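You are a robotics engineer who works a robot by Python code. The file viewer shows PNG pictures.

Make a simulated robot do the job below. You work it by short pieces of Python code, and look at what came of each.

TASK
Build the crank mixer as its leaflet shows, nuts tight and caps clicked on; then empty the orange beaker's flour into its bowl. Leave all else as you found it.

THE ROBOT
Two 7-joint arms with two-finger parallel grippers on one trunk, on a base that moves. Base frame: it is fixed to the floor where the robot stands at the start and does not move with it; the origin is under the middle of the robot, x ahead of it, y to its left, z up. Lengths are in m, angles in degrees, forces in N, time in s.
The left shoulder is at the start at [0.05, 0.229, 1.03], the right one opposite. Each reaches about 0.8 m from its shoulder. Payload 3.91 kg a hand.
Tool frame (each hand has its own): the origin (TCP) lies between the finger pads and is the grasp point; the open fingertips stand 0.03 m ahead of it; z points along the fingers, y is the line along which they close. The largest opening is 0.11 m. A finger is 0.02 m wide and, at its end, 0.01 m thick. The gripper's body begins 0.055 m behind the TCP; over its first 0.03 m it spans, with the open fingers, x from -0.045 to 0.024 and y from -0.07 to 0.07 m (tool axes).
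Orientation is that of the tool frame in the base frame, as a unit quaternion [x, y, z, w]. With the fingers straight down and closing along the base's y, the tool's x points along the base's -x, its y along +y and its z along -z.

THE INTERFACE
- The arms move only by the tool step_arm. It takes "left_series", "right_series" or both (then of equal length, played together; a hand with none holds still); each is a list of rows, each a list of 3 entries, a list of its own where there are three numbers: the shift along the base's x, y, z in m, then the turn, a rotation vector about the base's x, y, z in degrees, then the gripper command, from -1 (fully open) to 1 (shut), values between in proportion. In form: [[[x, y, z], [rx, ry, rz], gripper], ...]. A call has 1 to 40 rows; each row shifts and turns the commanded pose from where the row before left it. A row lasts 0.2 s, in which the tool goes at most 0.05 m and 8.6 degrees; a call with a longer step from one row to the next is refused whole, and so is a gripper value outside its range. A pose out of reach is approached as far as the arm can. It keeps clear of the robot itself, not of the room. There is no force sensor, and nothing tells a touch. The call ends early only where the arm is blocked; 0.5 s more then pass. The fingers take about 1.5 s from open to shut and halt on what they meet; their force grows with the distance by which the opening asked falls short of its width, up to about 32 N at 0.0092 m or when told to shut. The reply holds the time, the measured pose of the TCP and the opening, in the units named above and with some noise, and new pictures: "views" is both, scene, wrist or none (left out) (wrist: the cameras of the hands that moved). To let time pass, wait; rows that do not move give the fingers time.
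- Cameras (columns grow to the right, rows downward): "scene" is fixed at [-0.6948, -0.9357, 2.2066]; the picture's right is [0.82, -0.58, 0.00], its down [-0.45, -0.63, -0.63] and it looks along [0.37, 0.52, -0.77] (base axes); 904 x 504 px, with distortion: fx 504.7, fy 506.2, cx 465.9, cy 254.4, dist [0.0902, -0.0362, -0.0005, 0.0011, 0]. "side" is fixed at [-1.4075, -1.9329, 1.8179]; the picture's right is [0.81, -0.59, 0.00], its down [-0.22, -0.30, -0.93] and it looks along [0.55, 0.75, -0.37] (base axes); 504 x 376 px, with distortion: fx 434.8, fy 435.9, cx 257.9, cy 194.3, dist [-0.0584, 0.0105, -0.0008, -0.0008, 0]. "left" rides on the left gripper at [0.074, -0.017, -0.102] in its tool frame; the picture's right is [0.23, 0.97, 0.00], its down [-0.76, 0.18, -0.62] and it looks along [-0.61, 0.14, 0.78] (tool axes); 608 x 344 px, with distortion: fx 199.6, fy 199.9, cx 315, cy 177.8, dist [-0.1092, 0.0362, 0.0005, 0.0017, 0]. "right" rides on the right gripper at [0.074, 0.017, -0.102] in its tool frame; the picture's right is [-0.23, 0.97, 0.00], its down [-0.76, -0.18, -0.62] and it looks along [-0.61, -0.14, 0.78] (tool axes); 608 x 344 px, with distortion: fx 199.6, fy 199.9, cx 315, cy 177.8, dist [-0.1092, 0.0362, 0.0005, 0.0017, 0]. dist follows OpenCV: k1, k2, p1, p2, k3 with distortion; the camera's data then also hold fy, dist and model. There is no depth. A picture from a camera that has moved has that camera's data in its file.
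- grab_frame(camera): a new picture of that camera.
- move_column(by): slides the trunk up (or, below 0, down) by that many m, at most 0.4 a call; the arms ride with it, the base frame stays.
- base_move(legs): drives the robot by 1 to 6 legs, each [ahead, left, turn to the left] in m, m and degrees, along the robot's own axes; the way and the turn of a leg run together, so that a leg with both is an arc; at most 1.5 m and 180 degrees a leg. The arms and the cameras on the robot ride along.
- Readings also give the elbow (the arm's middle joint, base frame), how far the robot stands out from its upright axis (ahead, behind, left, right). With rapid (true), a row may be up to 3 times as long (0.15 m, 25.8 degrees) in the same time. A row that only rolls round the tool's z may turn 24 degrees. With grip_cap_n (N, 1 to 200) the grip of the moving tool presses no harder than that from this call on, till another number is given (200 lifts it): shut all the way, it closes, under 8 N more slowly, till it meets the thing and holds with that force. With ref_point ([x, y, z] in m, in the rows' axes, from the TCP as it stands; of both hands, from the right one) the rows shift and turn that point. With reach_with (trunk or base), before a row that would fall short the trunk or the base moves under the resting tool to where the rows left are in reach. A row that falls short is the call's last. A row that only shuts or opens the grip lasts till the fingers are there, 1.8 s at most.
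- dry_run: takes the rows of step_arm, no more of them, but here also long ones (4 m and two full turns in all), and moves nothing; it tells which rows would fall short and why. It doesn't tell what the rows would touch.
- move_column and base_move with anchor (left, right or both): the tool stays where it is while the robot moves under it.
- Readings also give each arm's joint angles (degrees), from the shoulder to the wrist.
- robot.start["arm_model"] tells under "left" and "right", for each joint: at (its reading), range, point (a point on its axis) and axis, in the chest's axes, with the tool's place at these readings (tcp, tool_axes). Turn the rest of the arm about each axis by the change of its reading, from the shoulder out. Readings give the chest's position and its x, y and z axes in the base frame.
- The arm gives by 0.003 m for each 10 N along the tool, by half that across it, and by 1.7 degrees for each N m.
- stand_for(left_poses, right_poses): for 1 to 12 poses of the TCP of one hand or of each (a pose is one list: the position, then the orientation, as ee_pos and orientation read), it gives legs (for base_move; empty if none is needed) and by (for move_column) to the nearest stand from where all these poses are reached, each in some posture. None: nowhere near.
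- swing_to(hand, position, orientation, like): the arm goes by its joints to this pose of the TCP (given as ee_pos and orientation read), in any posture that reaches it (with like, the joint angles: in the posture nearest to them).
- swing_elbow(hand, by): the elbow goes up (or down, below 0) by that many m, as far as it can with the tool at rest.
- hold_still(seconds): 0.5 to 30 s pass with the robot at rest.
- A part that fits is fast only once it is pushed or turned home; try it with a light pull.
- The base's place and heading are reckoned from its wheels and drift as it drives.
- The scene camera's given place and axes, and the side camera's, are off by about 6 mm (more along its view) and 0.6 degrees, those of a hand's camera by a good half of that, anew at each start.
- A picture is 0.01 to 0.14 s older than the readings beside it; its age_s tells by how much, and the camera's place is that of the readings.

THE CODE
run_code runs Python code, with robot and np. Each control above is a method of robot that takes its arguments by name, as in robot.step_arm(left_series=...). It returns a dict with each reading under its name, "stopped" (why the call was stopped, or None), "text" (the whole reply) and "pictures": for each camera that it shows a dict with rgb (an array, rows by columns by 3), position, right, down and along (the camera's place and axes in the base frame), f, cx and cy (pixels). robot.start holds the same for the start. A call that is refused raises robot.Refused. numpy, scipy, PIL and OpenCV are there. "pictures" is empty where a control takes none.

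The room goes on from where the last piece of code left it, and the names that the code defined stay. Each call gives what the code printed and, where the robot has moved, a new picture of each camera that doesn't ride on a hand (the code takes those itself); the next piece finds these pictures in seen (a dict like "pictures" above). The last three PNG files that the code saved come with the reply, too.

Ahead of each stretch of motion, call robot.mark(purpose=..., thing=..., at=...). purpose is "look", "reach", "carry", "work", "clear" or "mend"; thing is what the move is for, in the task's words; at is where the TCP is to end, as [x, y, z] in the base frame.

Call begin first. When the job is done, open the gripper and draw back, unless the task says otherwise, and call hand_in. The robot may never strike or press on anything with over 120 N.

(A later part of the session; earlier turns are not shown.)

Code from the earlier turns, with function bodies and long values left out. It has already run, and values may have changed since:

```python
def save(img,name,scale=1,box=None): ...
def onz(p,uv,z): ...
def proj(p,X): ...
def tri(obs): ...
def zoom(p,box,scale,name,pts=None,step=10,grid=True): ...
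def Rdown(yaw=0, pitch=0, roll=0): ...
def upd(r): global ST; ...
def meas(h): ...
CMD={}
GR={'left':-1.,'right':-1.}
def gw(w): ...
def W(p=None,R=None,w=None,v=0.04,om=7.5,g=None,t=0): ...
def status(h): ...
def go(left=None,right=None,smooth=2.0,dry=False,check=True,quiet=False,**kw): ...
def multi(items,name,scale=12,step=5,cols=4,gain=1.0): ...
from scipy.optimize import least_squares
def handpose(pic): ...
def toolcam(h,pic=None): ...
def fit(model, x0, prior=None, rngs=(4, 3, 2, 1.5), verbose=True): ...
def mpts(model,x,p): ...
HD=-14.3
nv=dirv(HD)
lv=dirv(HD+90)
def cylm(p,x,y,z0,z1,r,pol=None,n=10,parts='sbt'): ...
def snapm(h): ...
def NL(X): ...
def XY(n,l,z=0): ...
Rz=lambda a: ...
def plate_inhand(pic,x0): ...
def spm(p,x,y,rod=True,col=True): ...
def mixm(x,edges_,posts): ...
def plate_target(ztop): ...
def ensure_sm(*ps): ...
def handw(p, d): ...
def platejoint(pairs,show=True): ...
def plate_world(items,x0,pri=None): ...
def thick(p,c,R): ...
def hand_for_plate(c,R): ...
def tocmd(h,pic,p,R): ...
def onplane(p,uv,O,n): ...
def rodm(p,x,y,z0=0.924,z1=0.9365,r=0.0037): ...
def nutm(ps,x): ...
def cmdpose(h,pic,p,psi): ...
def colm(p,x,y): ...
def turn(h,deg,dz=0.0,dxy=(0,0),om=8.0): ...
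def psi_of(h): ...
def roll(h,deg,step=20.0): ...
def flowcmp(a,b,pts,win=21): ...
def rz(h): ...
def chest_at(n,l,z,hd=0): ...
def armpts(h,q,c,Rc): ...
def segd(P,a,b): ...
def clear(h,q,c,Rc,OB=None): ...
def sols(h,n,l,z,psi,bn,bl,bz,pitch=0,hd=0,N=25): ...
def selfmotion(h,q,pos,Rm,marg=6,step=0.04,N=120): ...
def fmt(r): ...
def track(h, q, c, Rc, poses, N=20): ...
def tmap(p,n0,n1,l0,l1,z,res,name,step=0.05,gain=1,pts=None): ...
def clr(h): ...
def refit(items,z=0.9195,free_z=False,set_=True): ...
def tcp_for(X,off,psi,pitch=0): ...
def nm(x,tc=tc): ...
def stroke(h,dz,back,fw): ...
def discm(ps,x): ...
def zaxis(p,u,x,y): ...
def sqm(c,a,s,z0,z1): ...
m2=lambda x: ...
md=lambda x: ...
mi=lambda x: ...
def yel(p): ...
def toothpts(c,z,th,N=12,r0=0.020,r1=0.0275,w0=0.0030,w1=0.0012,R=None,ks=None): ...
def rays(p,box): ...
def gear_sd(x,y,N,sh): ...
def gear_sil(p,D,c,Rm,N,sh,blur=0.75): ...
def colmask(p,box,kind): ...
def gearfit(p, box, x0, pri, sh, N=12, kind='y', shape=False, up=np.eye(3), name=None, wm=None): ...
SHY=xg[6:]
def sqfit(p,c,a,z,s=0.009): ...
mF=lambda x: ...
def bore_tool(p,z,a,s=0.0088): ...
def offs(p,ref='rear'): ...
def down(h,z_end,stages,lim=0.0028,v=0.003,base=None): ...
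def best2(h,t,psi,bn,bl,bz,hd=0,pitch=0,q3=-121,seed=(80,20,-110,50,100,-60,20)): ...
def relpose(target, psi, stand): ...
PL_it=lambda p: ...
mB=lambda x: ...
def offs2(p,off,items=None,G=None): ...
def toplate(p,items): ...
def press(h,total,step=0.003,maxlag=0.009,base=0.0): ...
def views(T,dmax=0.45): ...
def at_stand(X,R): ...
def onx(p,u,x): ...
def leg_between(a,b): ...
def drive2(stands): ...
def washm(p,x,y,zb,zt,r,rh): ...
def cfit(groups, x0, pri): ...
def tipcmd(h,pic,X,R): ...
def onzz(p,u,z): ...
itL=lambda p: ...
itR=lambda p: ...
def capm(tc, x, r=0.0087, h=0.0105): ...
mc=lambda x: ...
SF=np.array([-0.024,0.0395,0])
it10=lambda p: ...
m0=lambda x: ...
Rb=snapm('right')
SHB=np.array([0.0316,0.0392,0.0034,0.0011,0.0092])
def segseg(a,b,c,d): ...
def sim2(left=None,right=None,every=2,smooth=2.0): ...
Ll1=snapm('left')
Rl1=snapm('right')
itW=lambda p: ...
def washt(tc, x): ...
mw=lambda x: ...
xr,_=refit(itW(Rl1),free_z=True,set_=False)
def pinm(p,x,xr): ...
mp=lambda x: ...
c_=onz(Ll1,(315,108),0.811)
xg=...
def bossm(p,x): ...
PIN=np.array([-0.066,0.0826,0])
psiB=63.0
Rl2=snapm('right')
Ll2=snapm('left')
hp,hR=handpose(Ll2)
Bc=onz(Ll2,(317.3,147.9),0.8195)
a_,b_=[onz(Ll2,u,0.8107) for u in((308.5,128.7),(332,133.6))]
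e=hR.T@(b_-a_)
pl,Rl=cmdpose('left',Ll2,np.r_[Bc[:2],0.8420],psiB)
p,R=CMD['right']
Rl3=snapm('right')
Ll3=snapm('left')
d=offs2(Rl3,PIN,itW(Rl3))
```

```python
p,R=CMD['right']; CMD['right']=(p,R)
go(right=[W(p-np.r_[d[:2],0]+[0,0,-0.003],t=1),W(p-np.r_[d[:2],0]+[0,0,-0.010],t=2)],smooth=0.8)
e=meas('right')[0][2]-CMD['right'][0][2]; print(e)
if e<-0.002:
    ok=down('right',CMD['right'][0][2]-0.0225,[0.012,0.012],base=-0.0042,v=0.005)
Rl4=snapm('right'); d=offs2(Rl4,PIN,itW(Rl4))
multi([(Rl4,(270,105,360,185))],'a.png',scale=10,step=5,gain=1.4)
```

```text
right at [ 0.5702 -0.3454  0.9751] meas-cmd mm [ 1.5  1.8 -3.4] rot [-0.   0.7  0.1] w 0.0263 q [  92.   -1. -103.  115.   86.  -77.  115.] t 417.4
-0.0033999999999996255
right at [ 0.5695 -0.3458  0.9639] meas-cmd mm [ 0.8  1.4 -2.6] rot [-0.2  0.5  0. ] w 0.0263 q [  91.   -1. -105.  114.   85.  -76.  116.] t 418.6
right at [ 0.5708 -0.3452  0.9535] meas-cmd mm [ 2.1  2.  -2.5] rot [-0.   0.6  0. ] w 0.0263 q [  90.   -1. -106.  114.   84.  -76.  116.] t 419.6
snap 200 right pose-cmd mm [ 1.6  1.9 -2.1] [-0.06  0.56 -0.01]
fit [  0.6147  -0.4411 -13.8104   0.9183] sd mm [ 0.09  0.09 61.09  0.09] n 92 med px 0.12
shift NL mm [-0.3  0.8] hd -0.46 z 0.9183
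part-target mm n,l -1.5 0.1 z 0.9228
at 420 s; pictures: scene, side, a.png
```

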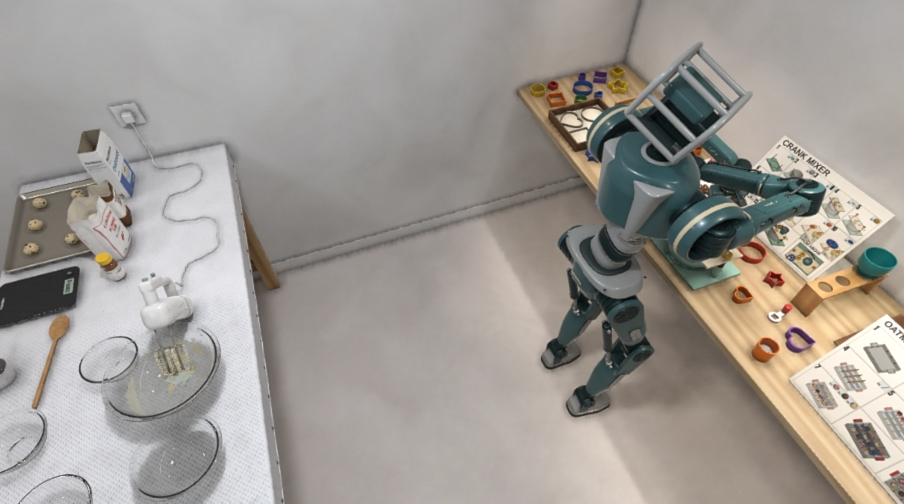

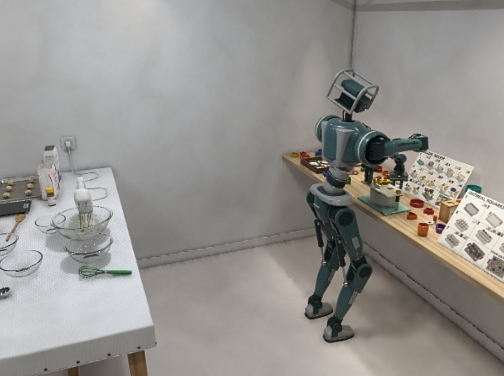

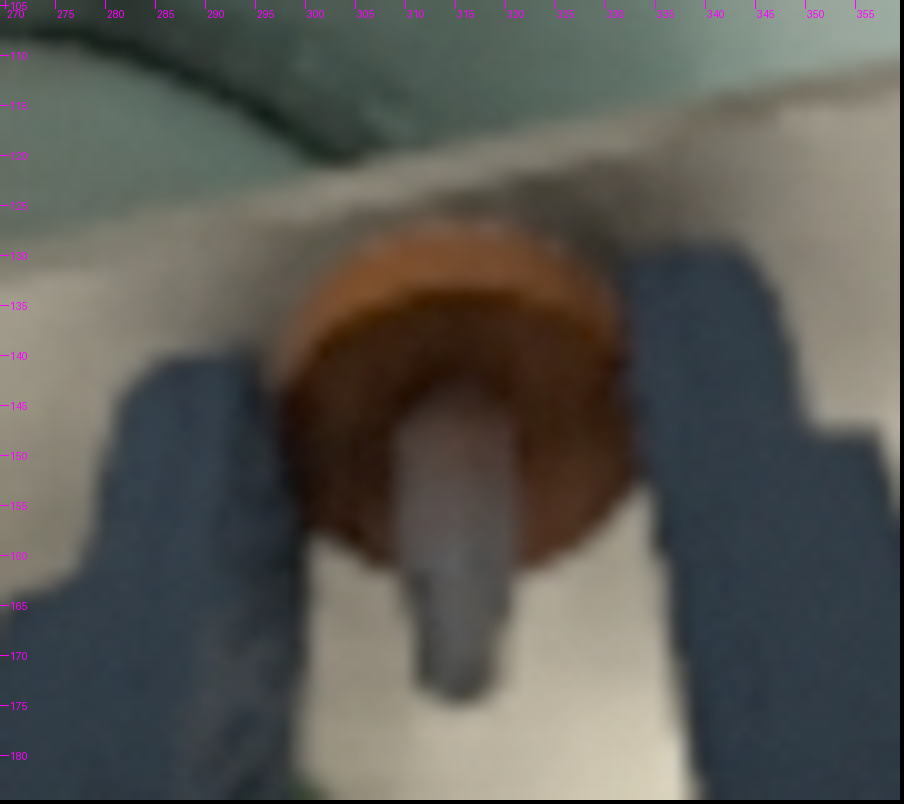

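```python
p,R=CMD['right']
go(right=[W(p+0.0008*nv+[0,0,-0.0048],t=2)],smooth=0.8)
robot.mark(purpose='clear',thing='orange washer (the left hand grips the blue gear)',at=[float(v) for v in XY(-0.066,0.0826,1.0)])
r=upd(robot.step_arm(right_series=[[[0,0,0],[0,0,0],gw(0.034)]],left_series=[[[0,0,0],[0,0,0],1]])); GR['right']=gw(0.034); GR['left']=1
status('left'); status('right')
Rl5=snapm('right'); Ll5=snapm('left')
multi([(Rl5,(270,105,360,185)),(Ll5,(255,80,375,190))],'a.png',scale=7,step=10,gain=1.4)
multi([(Rb,(230,125,280,185)),(Rl1,(140,180,190,230))],'b.png',scale=14,step=5,gain=1.0)
```

```text
right at [ 0.5701 -0.3456  0.9526] meas-cmd mm [0.6 1.8 1.4] rot [0.2 0.4 0.1] w 0.0259 q [  89.   -1. -106.  114.   83.  -75.  115.] t 420.5
left at [ 0.8227 -0.3776  0.8429] meas-cmd mm [ 1.2 -0.2  1.5] rot [-0.  -0.4 -0.1] w 0.0173 q [  80.   19. -112.   75.  -94.   63.  -58.] t 421.6
right at [ 0.573  -0.3499  0.9512] meas-cmd mm [ 3.5 -2.5  0. ] rot [-0.3  0.2  0.1] w 0.033 q [  89.   -1. -107.  114.   83.  -75.  115.] t 421.6
snap 201 right pose-cmd mm [ 3.4 -1.  -0.9] [-0.34  0.25  0.12]
snap 202 left pose-cmd mm [ 1.6 -1.   0.9] [-0.01 -0.37 -0.01]
at 422 s; pictures: scene, side, a.png, b.png
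```

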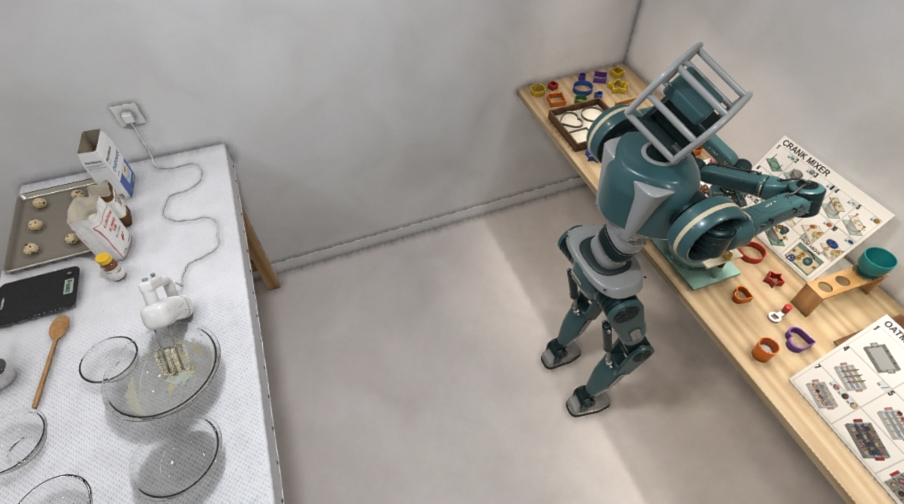

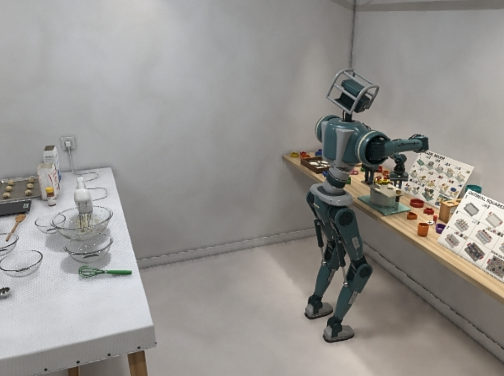

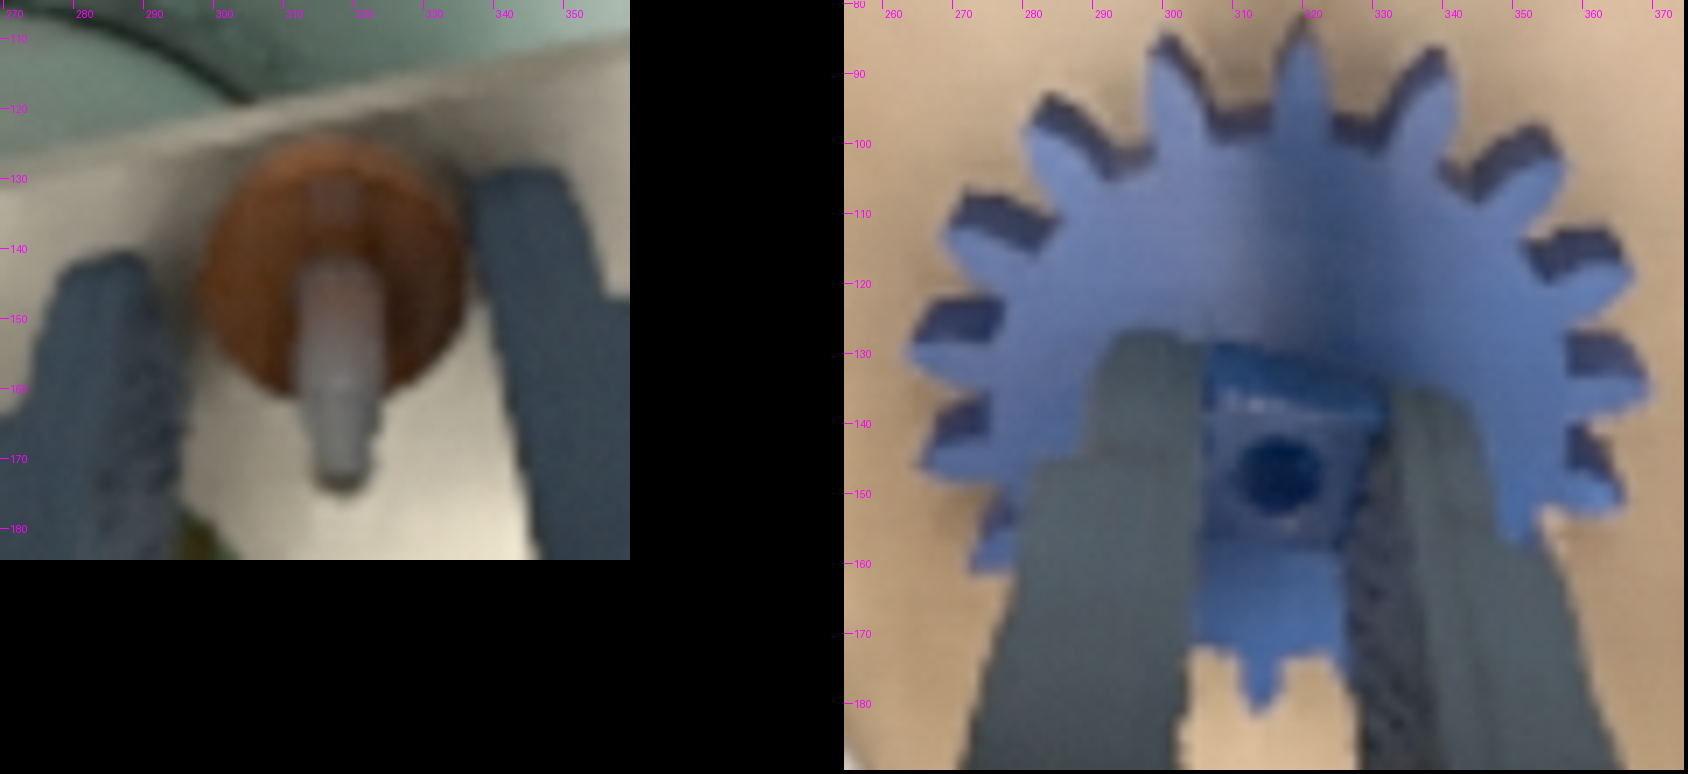

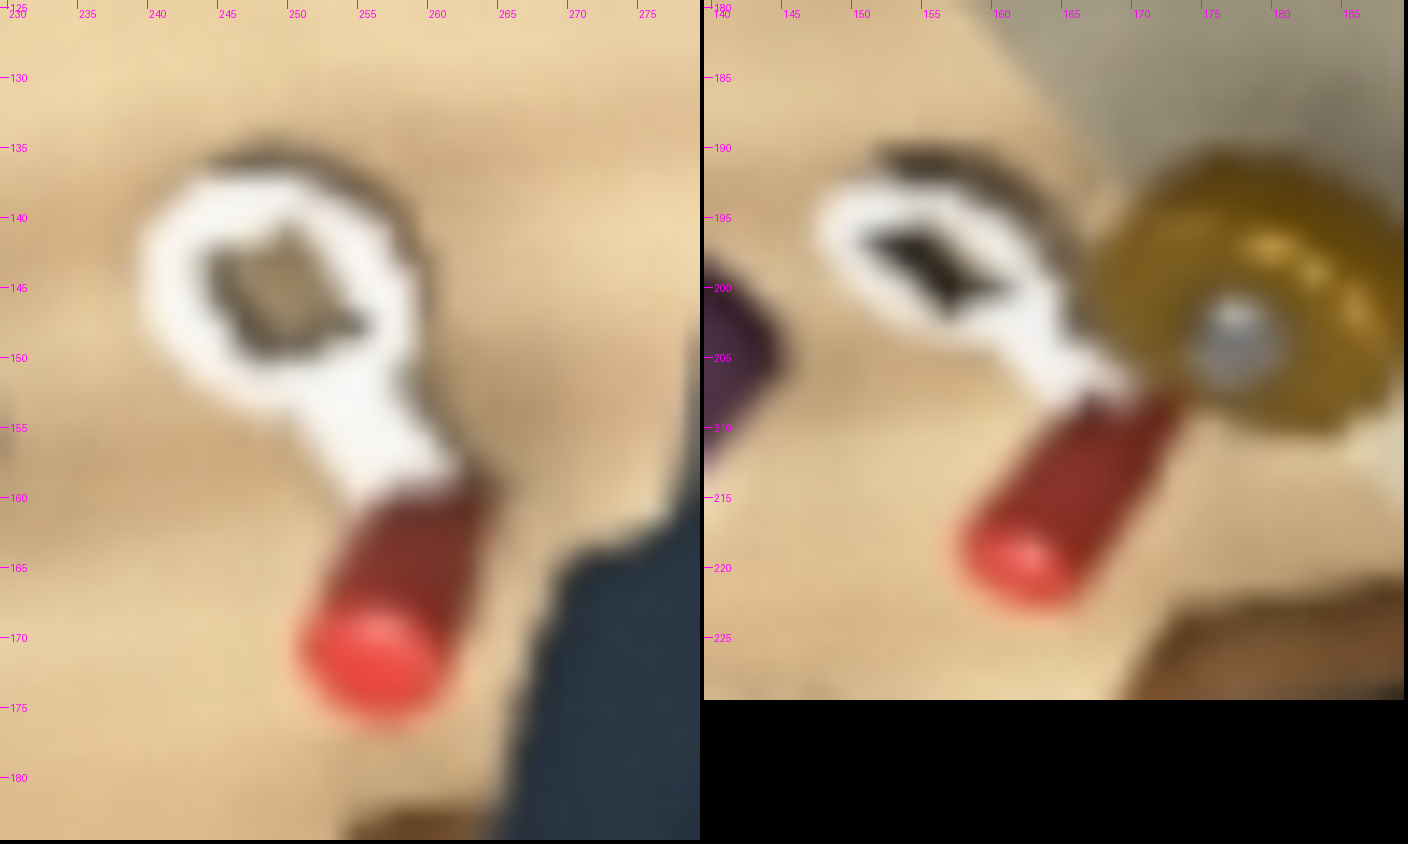

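```python
Hh=tri([Rb,Rl1],[(249.4,145.3),(156,198.6)]) if False else None
def tri2(p,u,q,v):
    best=min((np.linalg.norm(onz(p,u,z)[:2]-onz(q,v,z)[:2]),z) for z in np.arange(0.79,0.9,0.0005)); z=best[1]; return (onz(p,u,z)+onz(q,v,z))/2,best[0]
for nm,u,v in(('hole',(249.4,145.3),(156,198.6)),('handle top',(256.1,172),(162.3,219.6))):
    X,e=tri2(Rb,u,Rl1,v); print(nm,NL(X),e)
for z in(0.809,0.810):
    print([NL(onz(Rb,u,z))[:2].round(4) for u in((243.7,142.7),(250.2,140),(255.7,148),(248,151))])
    print([NL(onz(Rb,u,z))[:2].round(4) for u in((239.3,145),(259,146),(249,136.8))])
# gear in the left hand
tcl=toolcam('left',Ll5)
yy,xx=np.mgrid[78:160,258:374]; wm=np.where((yy>150)|((yy>120)&(xx>282)&(xx<352)),0,1).astype(float)
xh=gearfit(tcl,(258,78,374,160),[0,0,0.8426-0.802,0,0,0],[.003,.003,.0006,8,1,1],xg[6:],N=18,kind='b',up=Rdown(0).T,name='a.png',wm=wm)
print(Rdown(0))
```

```text
hole [ 0.0698 -0.3139  0.81  ] 0.0001616113896354897
handle top [ 0.1129 -0.3136  0.835 ] 0.001571112184396095
[array([ 0.0625, -0.3225]), array([ 0.0605, -0.3083]), array([ 0.0784, -0.3053]), array([ 0.0808, -0.3223])]
[array([ 0.0649, -0.3328]), array([ 0.076 , -0.2975]), array([ 0.054 , -0.3078])]
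[array([ 0.0621, -0.322 ]), array([ 0.06  , -0.3079]), array([ 0.0779, -0.3048]), array([ 0.0803, -0.3218])]
[array([ 0.0644, -0.3322]), array([ 0.0755, -0.2971]), array([ 0.0536, -0.3073])]
gear [ 0.0016 -0.0002  0.04    9.8302  0.0095  0.0584] sd [0.0001 0.     0.0001 0.0607 0.0025 0.0036] rms 0.069
[[-1.  0.  0.]
 [ 0.  1.  0.]
 [ 0.  0. -1.]]
at 422 s; pictures: a.png
```

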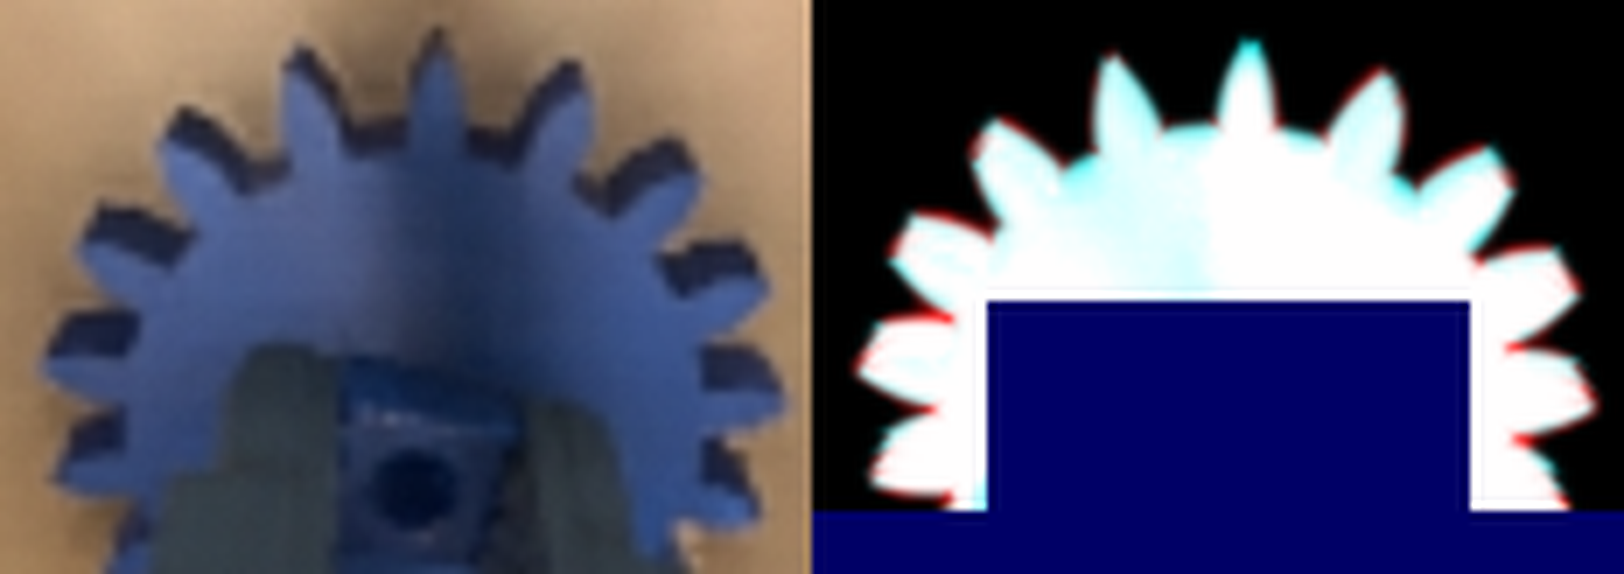

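```python
GB=np.array([0.0016,-0.0002,0.040]); psiG=38.7
pr,Rr_=CMD['right']; pl,Rl=CMD['left']
tg=tcp_for(XY(-0.066,0.0826,0.970),GB,psiG)
wr=[W(pr+[0,0,0.012],v=0.012),W(np.r_[pr[:2],1.02],v=0.03),W(XY(0.02,-0.17,1.01),Rdown(HD),w=0.05),W(XY(0.0698,-0.3139,0.93),w=0.056),W(XY(0.0698,-0.3139,0.885),v=0.025)]
wl=[W(pl+[0,0,0.02],v=0.012),W(XY(0.17,0.12,0.99),v=0.035),W(XY(0.10,0.11,1.025),Rdown(HD+55),v=0.035),W(tg+[0,0,0.012],Rdown(HD+psiG),v=0.03),W(tg,v=0.01)]
sim2(wl,wr)
```

```text
0 L [0.186 0.11  0.841] [  76.   20. -105.   75.  -98.   67.  -59.] R [-0.066  0.082  0.951] [  86.   -0. -104.  114.   81.  -79.  116.] d 0.221 leaf 0.61 0.34 0.0 0.0
2 L [0.186 0.111 0.853] [  74.   22. -100.   76. -102.   71.  -59.] R [-0.066  0.082  0.967] [  86.    0. -101.  115.   82.  -82.  115.] d 0.221 leaf 0.61 0.34 0.0 0.0
4 L [0.181 0.114 0.903] [ 78.  25. -98.  83. -99.  76. -57.] R [-0.062  0.072  1.013] [ 94.   2. -98. 118.  90. -81. 115.] d 0.210 leaf 0.61 0.35 0.0 0.0
6 L [0.171 0.118 0.969] [ 86.  28. -97.  91. -94.  81. -54.] R [-0.04   0.006  1.017] [  97.   16. -100.  126.   91.  -80.  109.] d 0.183 leaf 0.61 0.3 0.0 0.0
8 L [0.129 0.114 1.011] [ 93.  31. -98. 102. -89.  83. -51.] R [-0.015 -0.068  1.014] [  96.   33. -101.  131.   89.  -81.   97.] d 0.158 leaf 0.61 0.25 0.0 0.0
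10 L [0.07  0.105 1.024] [  96.   33. -100.  115.  -88.   82.  -46.] R [ 0.011 -0.142  1.011] [ 93.  49. -99. 132.  87. -83.  82.] d 0.190 leaf 0.6 0.24 0.0 0.0
12 L [0.013 0.096 1.023] [  98.   32. -101.  126.  -89.   81.  -40.] R [ 0.034 -0.211  0.987] [ 86.  62. -96. 128.  82. -83.  66.] d 0.254 leaf 0.59 0.24 0.0 0.0
14 L [-0.044  0.087  1.022] [  99.   29. -102.  135.  -90.   79.  -34.] R [ 0.057 -0.277  0.951] [ 76.  69. -92. 120.  79. -80.  51.] d 0.309 leaf 0.59 0.21 0.0 0.0
16 L [-0.065  0.084  1.012] [  98.   26. -103.  138.  -92.   78.  -30.] R [ 0.07  -0.314  0.909] [ 67.  70. -87. 112.  75. -75.  43.] d 0.299 leaf 0.59 0.17 0.0 0.0
18 L [-0.065  0.084  1.01 ] [  98.   26. -103.  138.  -93.   78.  -30.] R [ 0.07  -0.314  0.885] [ 60.  69. -84. 110.  72. -74.  43.] d 0.299 leaf 0.59 0.17 0.0 0.0
at 422 s; pictures: none, as the robot has not moved
```

```python
wl=[W(t=1.5)]+wl
robot.mark(purpose='carry',thing='blue gear (the right hand goes on to the crank)',at=[float(v) for v in tg])
go(left=wl,right=wr)
Ll6=snapm('left'); Rl6=snapm('right')
save(Ll6['rgb'],'a.png',2); save(Rl6['rgb'],'b.png',2)
```

```text
left at [ 0.5728 -0.345   1.0098] meas-cmd mm [ 1.8  0.5 -0.2] rot [-0.1 -0.4  0.3] w 0.0172 q [ 101.   26. -106.  138.  -92.   76.  -29.] t 426.2
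right at [ 0.6139 -0.7627  0.8815] meas-cmd mm [ 3.6  0.8 -3.5] rot [-0.4  0.4 -0.1] w 0.0547 q [  85.   66. -114.  109.   78.  -64.   46.] t 426.2
snap 203 left pose-cmd mm [2.5 0.5 0.2] [-0.11 -0.39  0.35]
snap 204 right pose-cmd mm [ 4.3  2.  -4.4] [-0.37  0.42 -0.12]
at 426 s; pictures: scene, side, a.png, b.png
```

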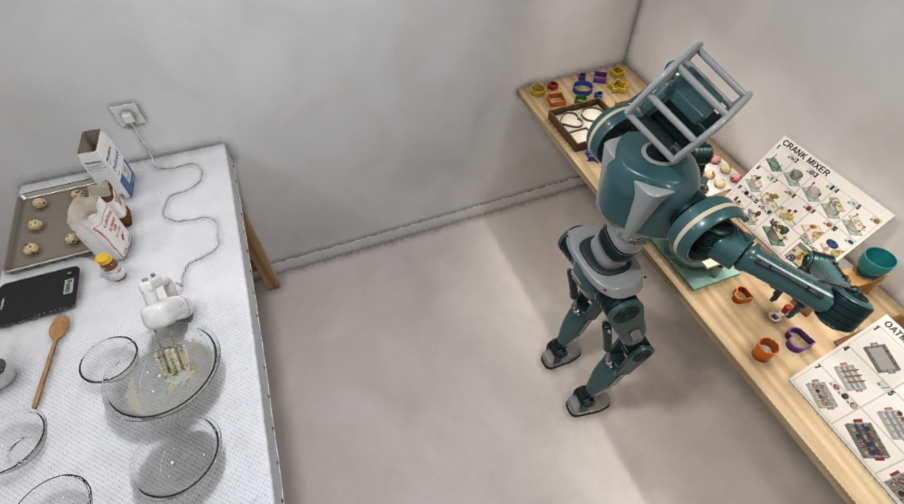

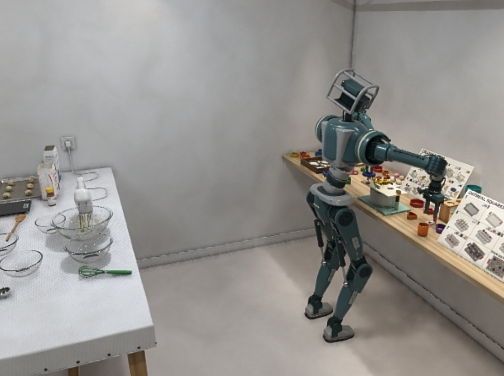

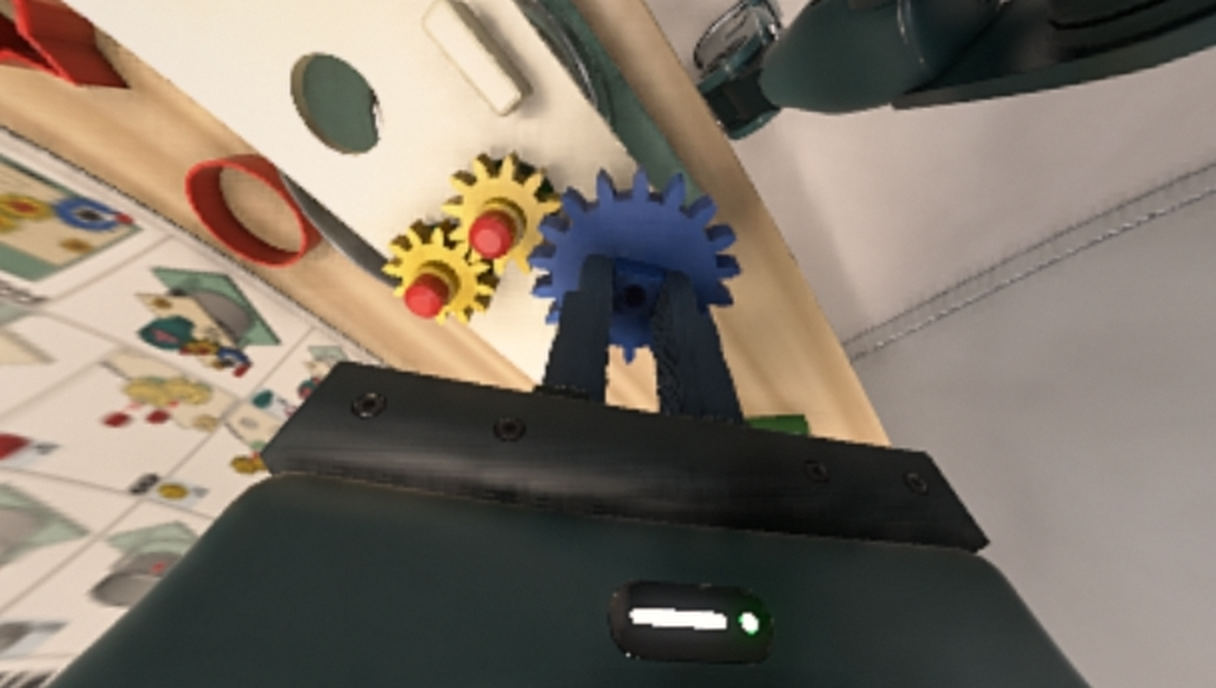

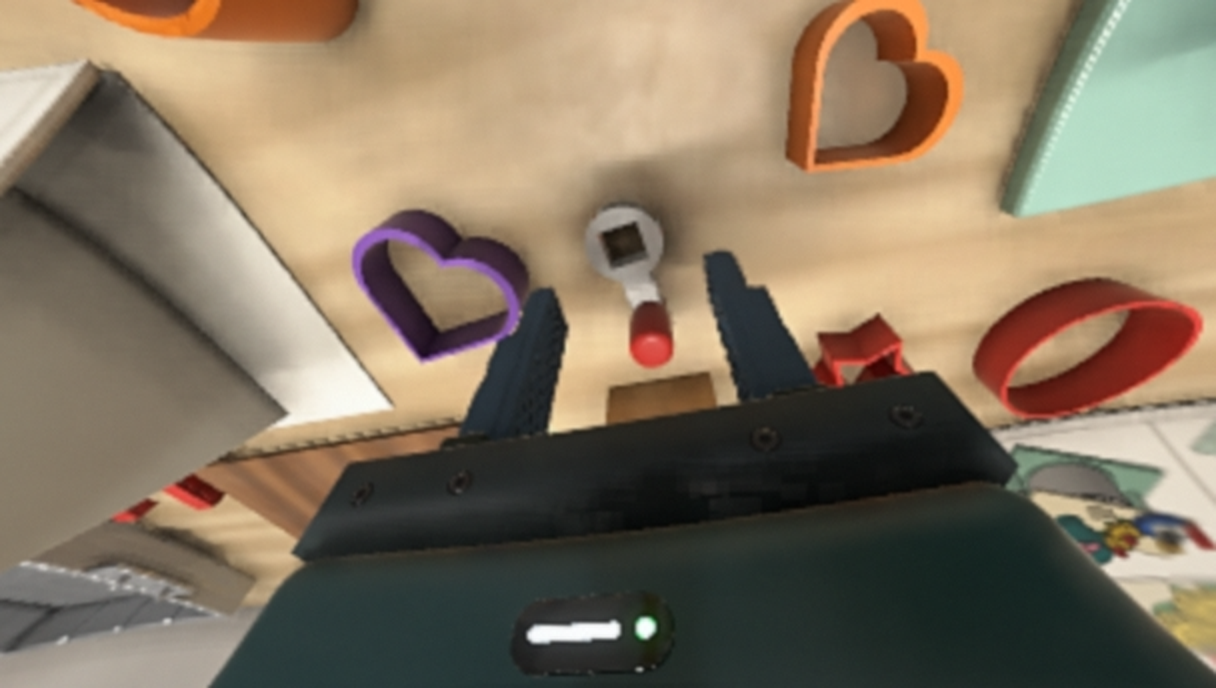

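```python
it6=lambda p:[(p,'F',0.5,0.68),(p,'B',0.12,0.42),(p,'B',0.8,0.93),(p,'hop',60,300)]
it6=lambda p:[(p,'F',0.5,0.68),(p,'B',0.12,0.42),(p,'B',0.8,0.93),(p,'hop')]
xr,mr=refit(it6(Ll6),free_z=True,set_=False)
zoom(Ll6,(40,0,380,200),4,'a.png',mpts(mr,xr,Ll6),step=20)
GO=GB; d=offs2(Ll6,PIN,it6(Ll6))
S=np.r_[xr[:2],0]+Rz(xr[2])@SF
yy,xx=np.mgrid[70:140,216:285]
wm=np.where((((xx-246.5)**2+(yy-116)**2)<15**2)|((xx>262)&(yy>102))|((yy>106)&(xx<250))|(yy>122),0,1).astype(float)
xy_=gearfit(Ll6,(216,70,285,140),[S[0],S[1],xr[3]+0.0103,HD+7.5,0,0],[.001,.001,.0007,8,.3,.3],SHY,N=12,kind='y',name='b.png',wm=wm)
print(Rz(-xr[2])@(xy_[:3]-np.r_[xr[:2],xr[3]]),(xy_[3]-xr[2])%30)
tcl=toolcam('left',Ll6)
zoom(Ll6,(205,65,305,170),10,'c.png',np.vstack([proj(Ll6,xy_[:3]+[0,0,0.0092]+0.0272*np.array([np.cos(a),np.sin(a),0])) for a in np.radians(xy_[3]+np.arange(12)*30)]),step=10)
```

```text
fit [  0.6151  -0.4406 -13.6945   0.9196] sd mm [ 0.09  0.14 72.1   0.2 ] n 104 med px 0.13
shift NL mm [-0.   1.4] hd -0.35 z 0.9196
fit [  0.6151  -0.4406 -13.6945   0.9196] sd mm [ 0.09  0.14 72.1   0.2 ] n 104 med px 0.13
shift NL mm [-0.   1.4] hd -0.35 z 0.9196
part-target mm n,l 2.1 -0.8 z 0.9702
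gear [  0.607   -0.3953   0.9291 -16.1486  -0.0024  -0.3219] sd [0.0002 0.0001 0.0004 0.204  0.0112 0.0118] rms 0.199
[-0.0186  0.0421  0.0095] 27.54591723980134
at 426 s; pictures: a.png, b.png, c.png
```

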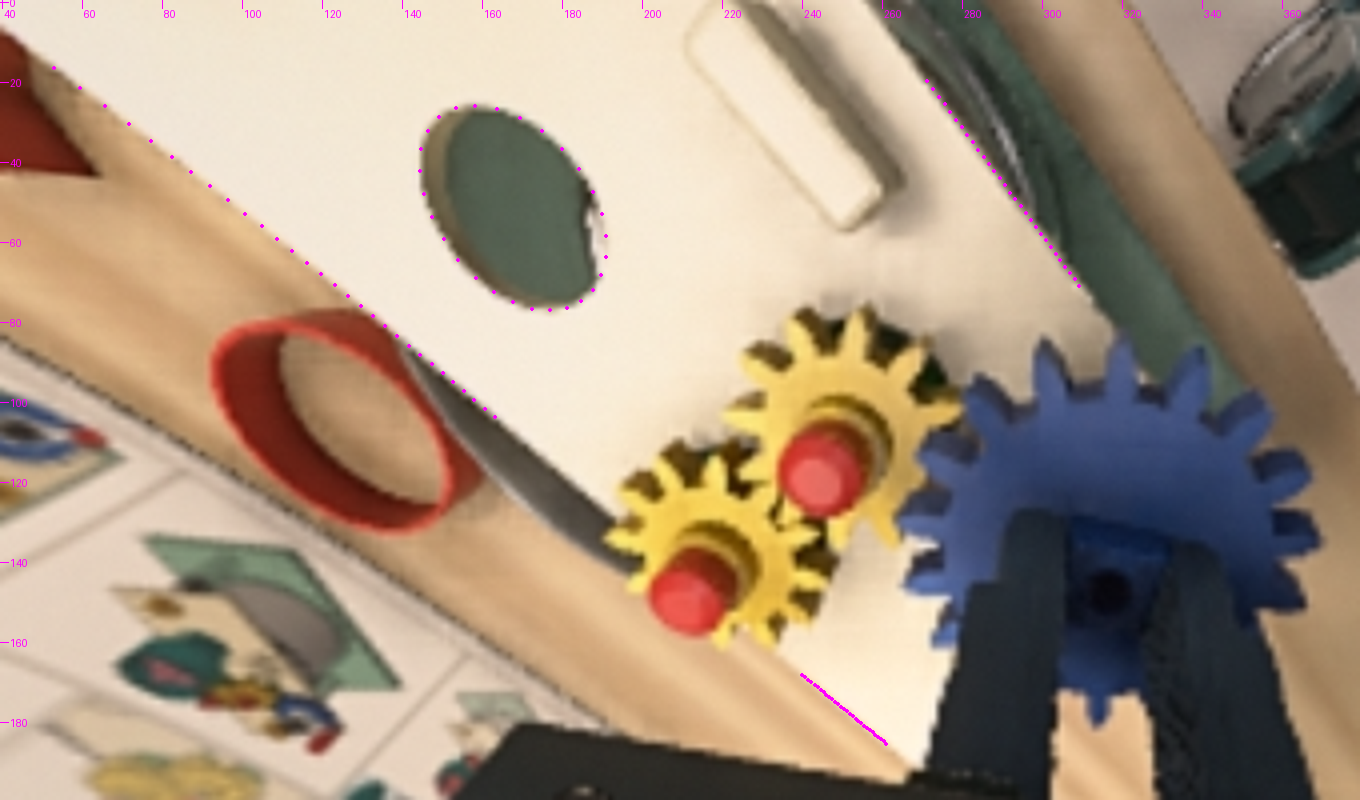

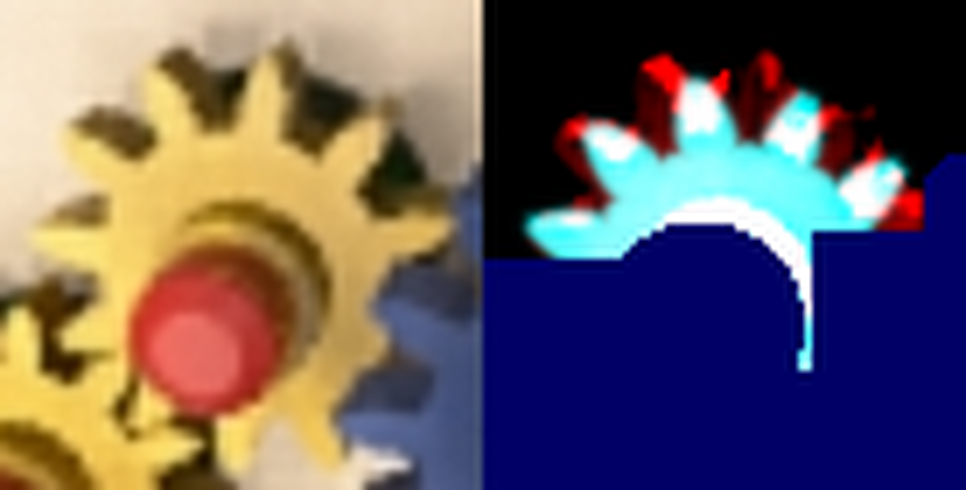

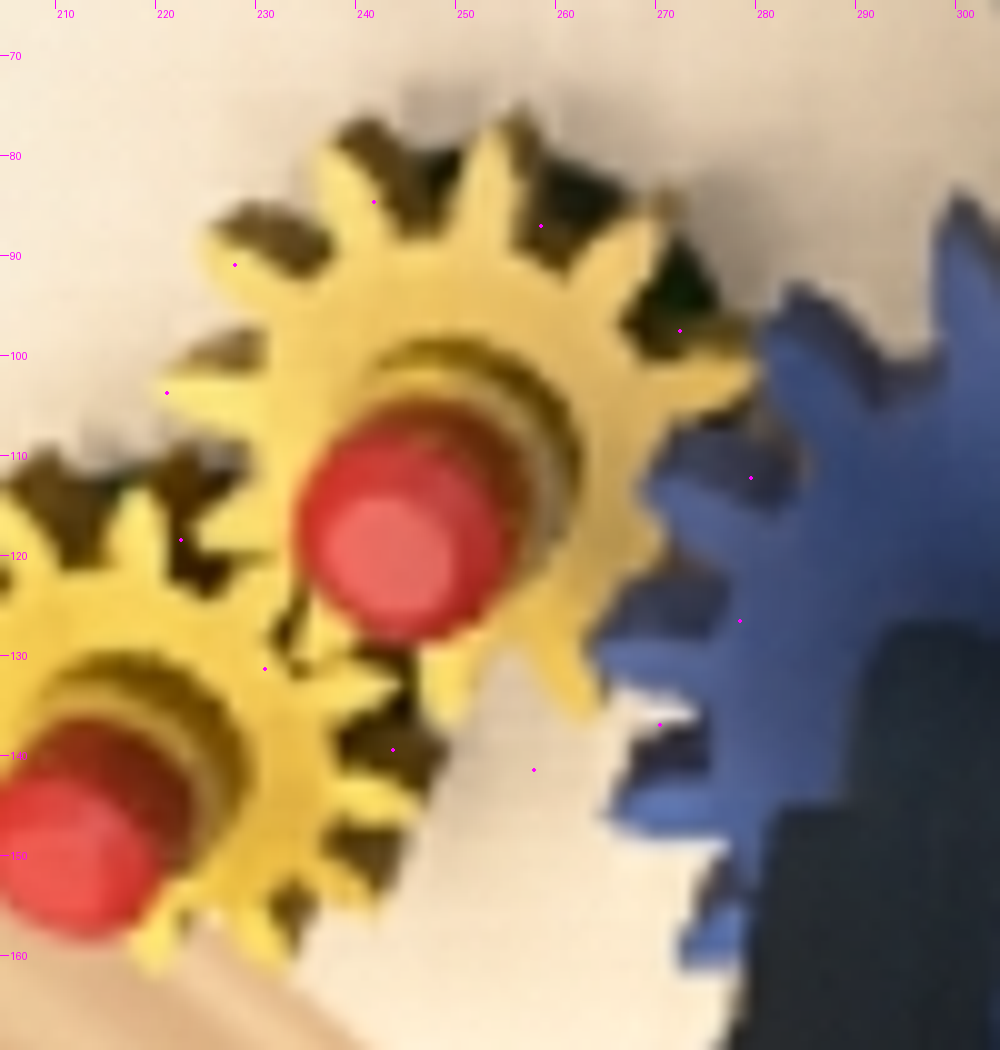

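```python
def tipsfit(pic,U,xr,c0,N,ztop,r=0.0274):
    P=np.array([Rz(-xr[2])@(onz(pic,u,xr[3]+ztop)-np.r_[xr[:2],0]) for u in U])[:,:2]
    a=np.degrees(np.arctan2(*(P-c0[:2]).T[::-1])); st=360/N
    th0=np.degrees(np.angle(np.mean(np.exp(1j*np.radians(a*N)))))/N; k=np.round((a-th0)/st)
    f=lambda x:(P-x[:2]-x[3]*np.c_[np.cos(np.radians(x[2]+k*st)),np.sin(np.radians(x[2]+k*st))]).ravel()
    s=least_squares(f,[c0[0],c0[1],th0,r]); print('centre',s.x[:2].round(4),'theta',round(s.x[2]%st,2),'r',s.x[3].round(4),'res mm',np.abs(s.fun).max().round(5)*1000); return s.x
U=[(220.3,103.5),(224.5,88.5),(237,79),(253.6,77),(269.3,86.3),(280,102),(263.5,136),(249.5,137)]
ty=tipsfit(Ll6,U,xr,SF,12,0.0195)
lc=np.degrees(np.arctan2(PIN[1]-ty[1],PIN[0]-ty[0])); ph=(ty[2]-lc+15)%30-15
thb=(lc-180-ph*24/36+10)%20; print('line',lc,'yellow tooth off',ph,'blue teeth at',thb,'psi',(thb-9.83)%20+20)
yy,xx=np.mgrid[78:160,258:374]; wm=np.where((yy>150)|((yy>120)&(xx>282)&(xx<352))|(xx<296),0,1).astype(float)
hp,hR=handpose(Ll6); print('hand psi in plate frame',np.degrees(np.arctan2(-hR[1,0],-hR[0,0]))-xr[2], 'tilt',np.degrees(hR[:2,2]))
multi([(Ll5,(255,78,375,190)),(Ll6,(255,78,375,190))],'a.png',scale=6,step=10,gain=1.3)
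zoom(Rl6,(285,95,345,190),11,'b.png',step=5)
```

```text
centre [-0.0234  0.039 ] theta 8.07 r 0.0276 res mm 0.73
line 134.31634145894336 yellow tooth off -6.245168856504833 blue teeth at 8.479787363279911 psi 38.64978736327991
hand psi in plate frame 39.40072503197917 tilt [ 0.391  -0.1055]
at 426 s; pictures: a.png, b.png
```

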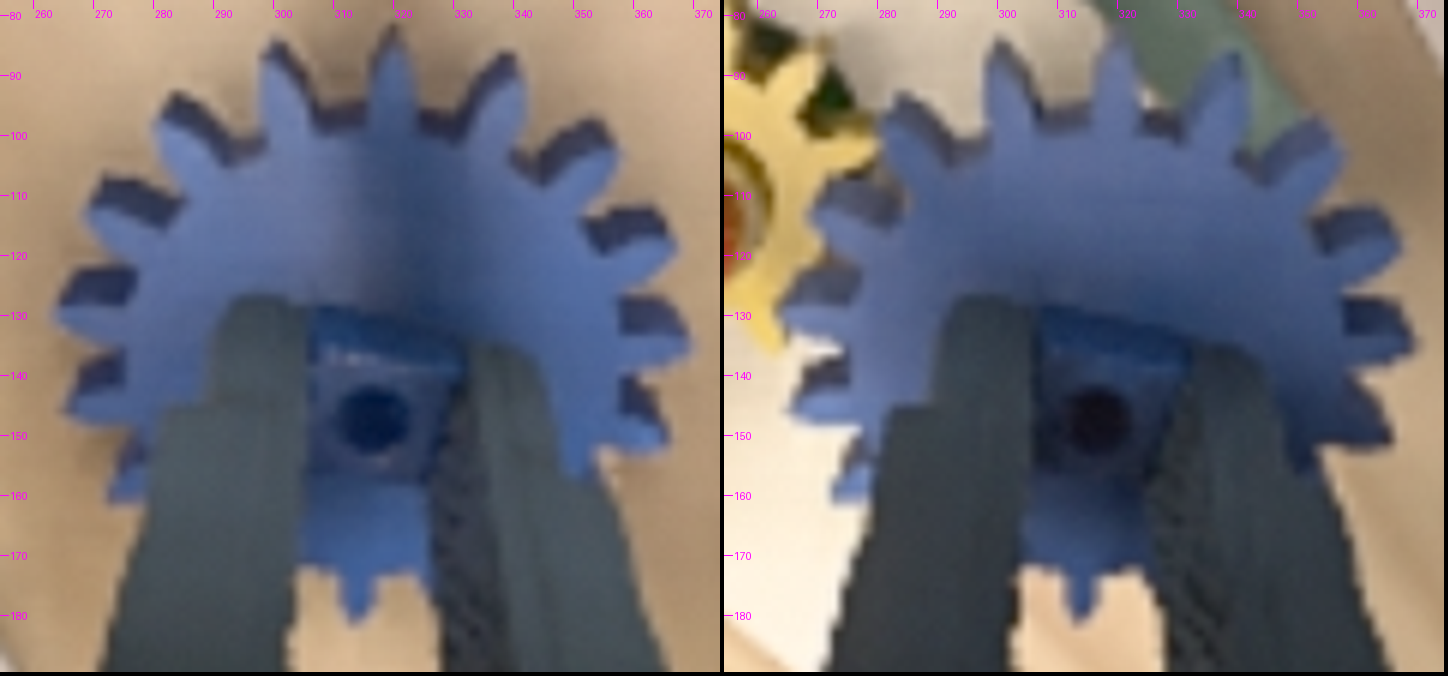

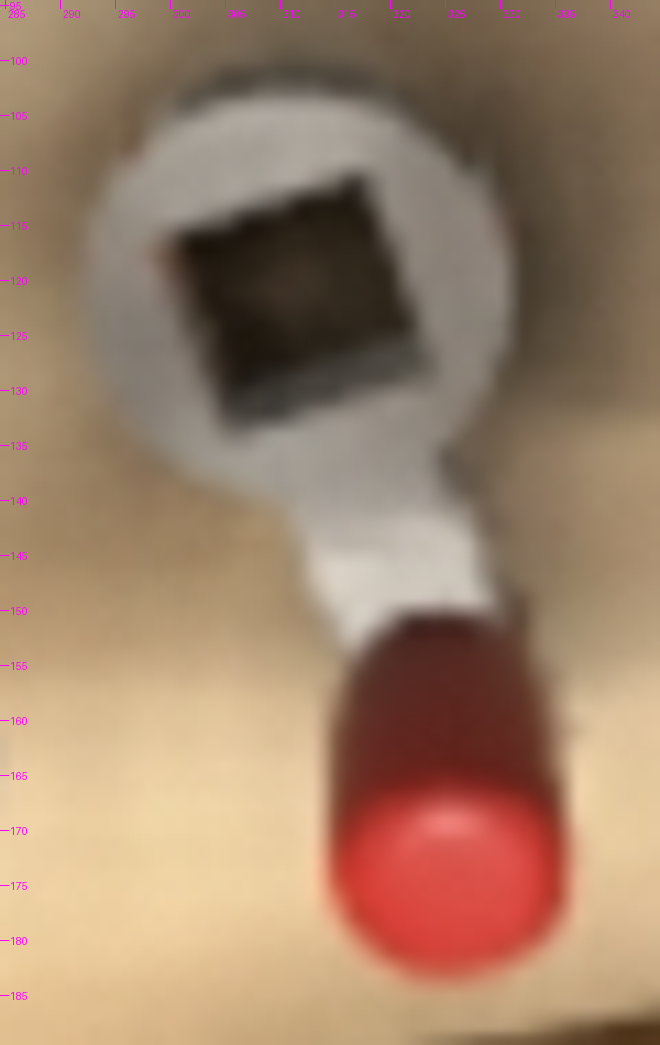

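```python
Uc=[(298.7,116.2),(317.7,109.8),(324,128.2),(305.2,134.2)]
Pc=np.array([onz(Rl6,u,0.8095) for u in Uc]); Kc=Pc.mean(0); print(NL(Kc),[np.linalg.norm(Pc[i]-Pc[(i+1)%4]).round(4) for i in range(4)],[(np.degrees(np.arctan2(*(Pc[(i+1)%4]-Pc[i])[1::-1]))-HD).round(1) for i in range(4)])
Hd=onz(Rl6,(325.2,175),0.835); print(NL(Hd),np.degrees(np.arctan2(*(Hd-Kc)[1::-1]))-HD)
print([np.linalg.norm((onz(Rl6,u,0.8095)-Kc)[:2]).round(4) for u in((292.3,121),(331,120),(311,103),(300,136))])
p,R=CMD['left']; dd=0.0018*nv-0.00055*lv
pr,Rr_=cmdpose('right',Rl6,np.r_[Kc[:2],0.838],2.0)
robot.mark(purpose='carry',thing='blue gear (the right hand reaches for the crank)',at=[float(v) for v in XY(-0.066,0.0826,0.967)])
go(left=[W(p-dd+[0,0,-0.004],Rz(-0.7)@R,t=1.5),W(p-dd+[0,0,-0.010],t=2)],right=[W(pr+[0,0,0.015],Rr_,v=0.018,w=0.048),W(pr,v=0.008)],smooth=1.2)
Ll7=snapm('left'); Rl7=snapm('right')
xr,mr=refit(it6(Ll7),free_z=True,set_=False); d=offs2(Ll7,PIN,it6(Ll7))
zoom(Ll7,(200,70,300,175),9,'a.png',step=10)
zoom(Rl7,(275,105,360,200),9,'b.png',step=5)
```

```text
[ 0.0712 -0.3149  0.8095] [np.float64(0.018), np.float64(0.0185), np.float64(0.0187), np.float64(0.0186)] [np.float64(95.8), np.float64(5.7), np.float64(-84.0), np.float64(183.5)]
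[ 0.114  -0.3116  0.835 ] 4.403169867123863
[np.float64(0.0175), np.float64(0.018), np.float64(0.0178), np.float64(0.0176)]
left at [ 0.5698 -0.343   1.0001] meas-cmd mm [0.4 1.5 0.1] rot [-0.1 -0.5  0.4] w 0.0172 q [ 100.   25. -107.  138.  -93.   75.  -29.] t 427.7
right at [ 0.6102 -0.767   0.8379] meas-cmd mm [ 3.1 -0.3 -4.5] rot [-0.5  0.6  0.1] w 0.0481 q [  82.   64. -118.  105.   76.  -57.   44.] t 427.7
snap 205 left pose-cmd mm [0.9 0.7 0.3] [-0.14 -0.39  0.51]
snap 206 right pose-cmd mm [ 3.2  0.4 -4.9] [-0.44  0.64  0.1 ]
fit [  0.615   -0.4411 -13.6158   0.9185] sd mm [ 0.09  0.14 83.25  0.21] n 99 med px 0.13
shift NL mm [-0.   0.9] hd -0.27 z 0.9185
fit [  0.615   -0.4411 -13.6158   0.9185] sd mm [ 0.09  0.14 83.25  0.21] n 99 med px 0.13
shift NL mm [-0.   0.9] hd -0.27 z 0.9185
part-target mm n,l -1.2 0.2 z 0.9603
at 428 s; pictures: scene, side, a.png, b.png
```

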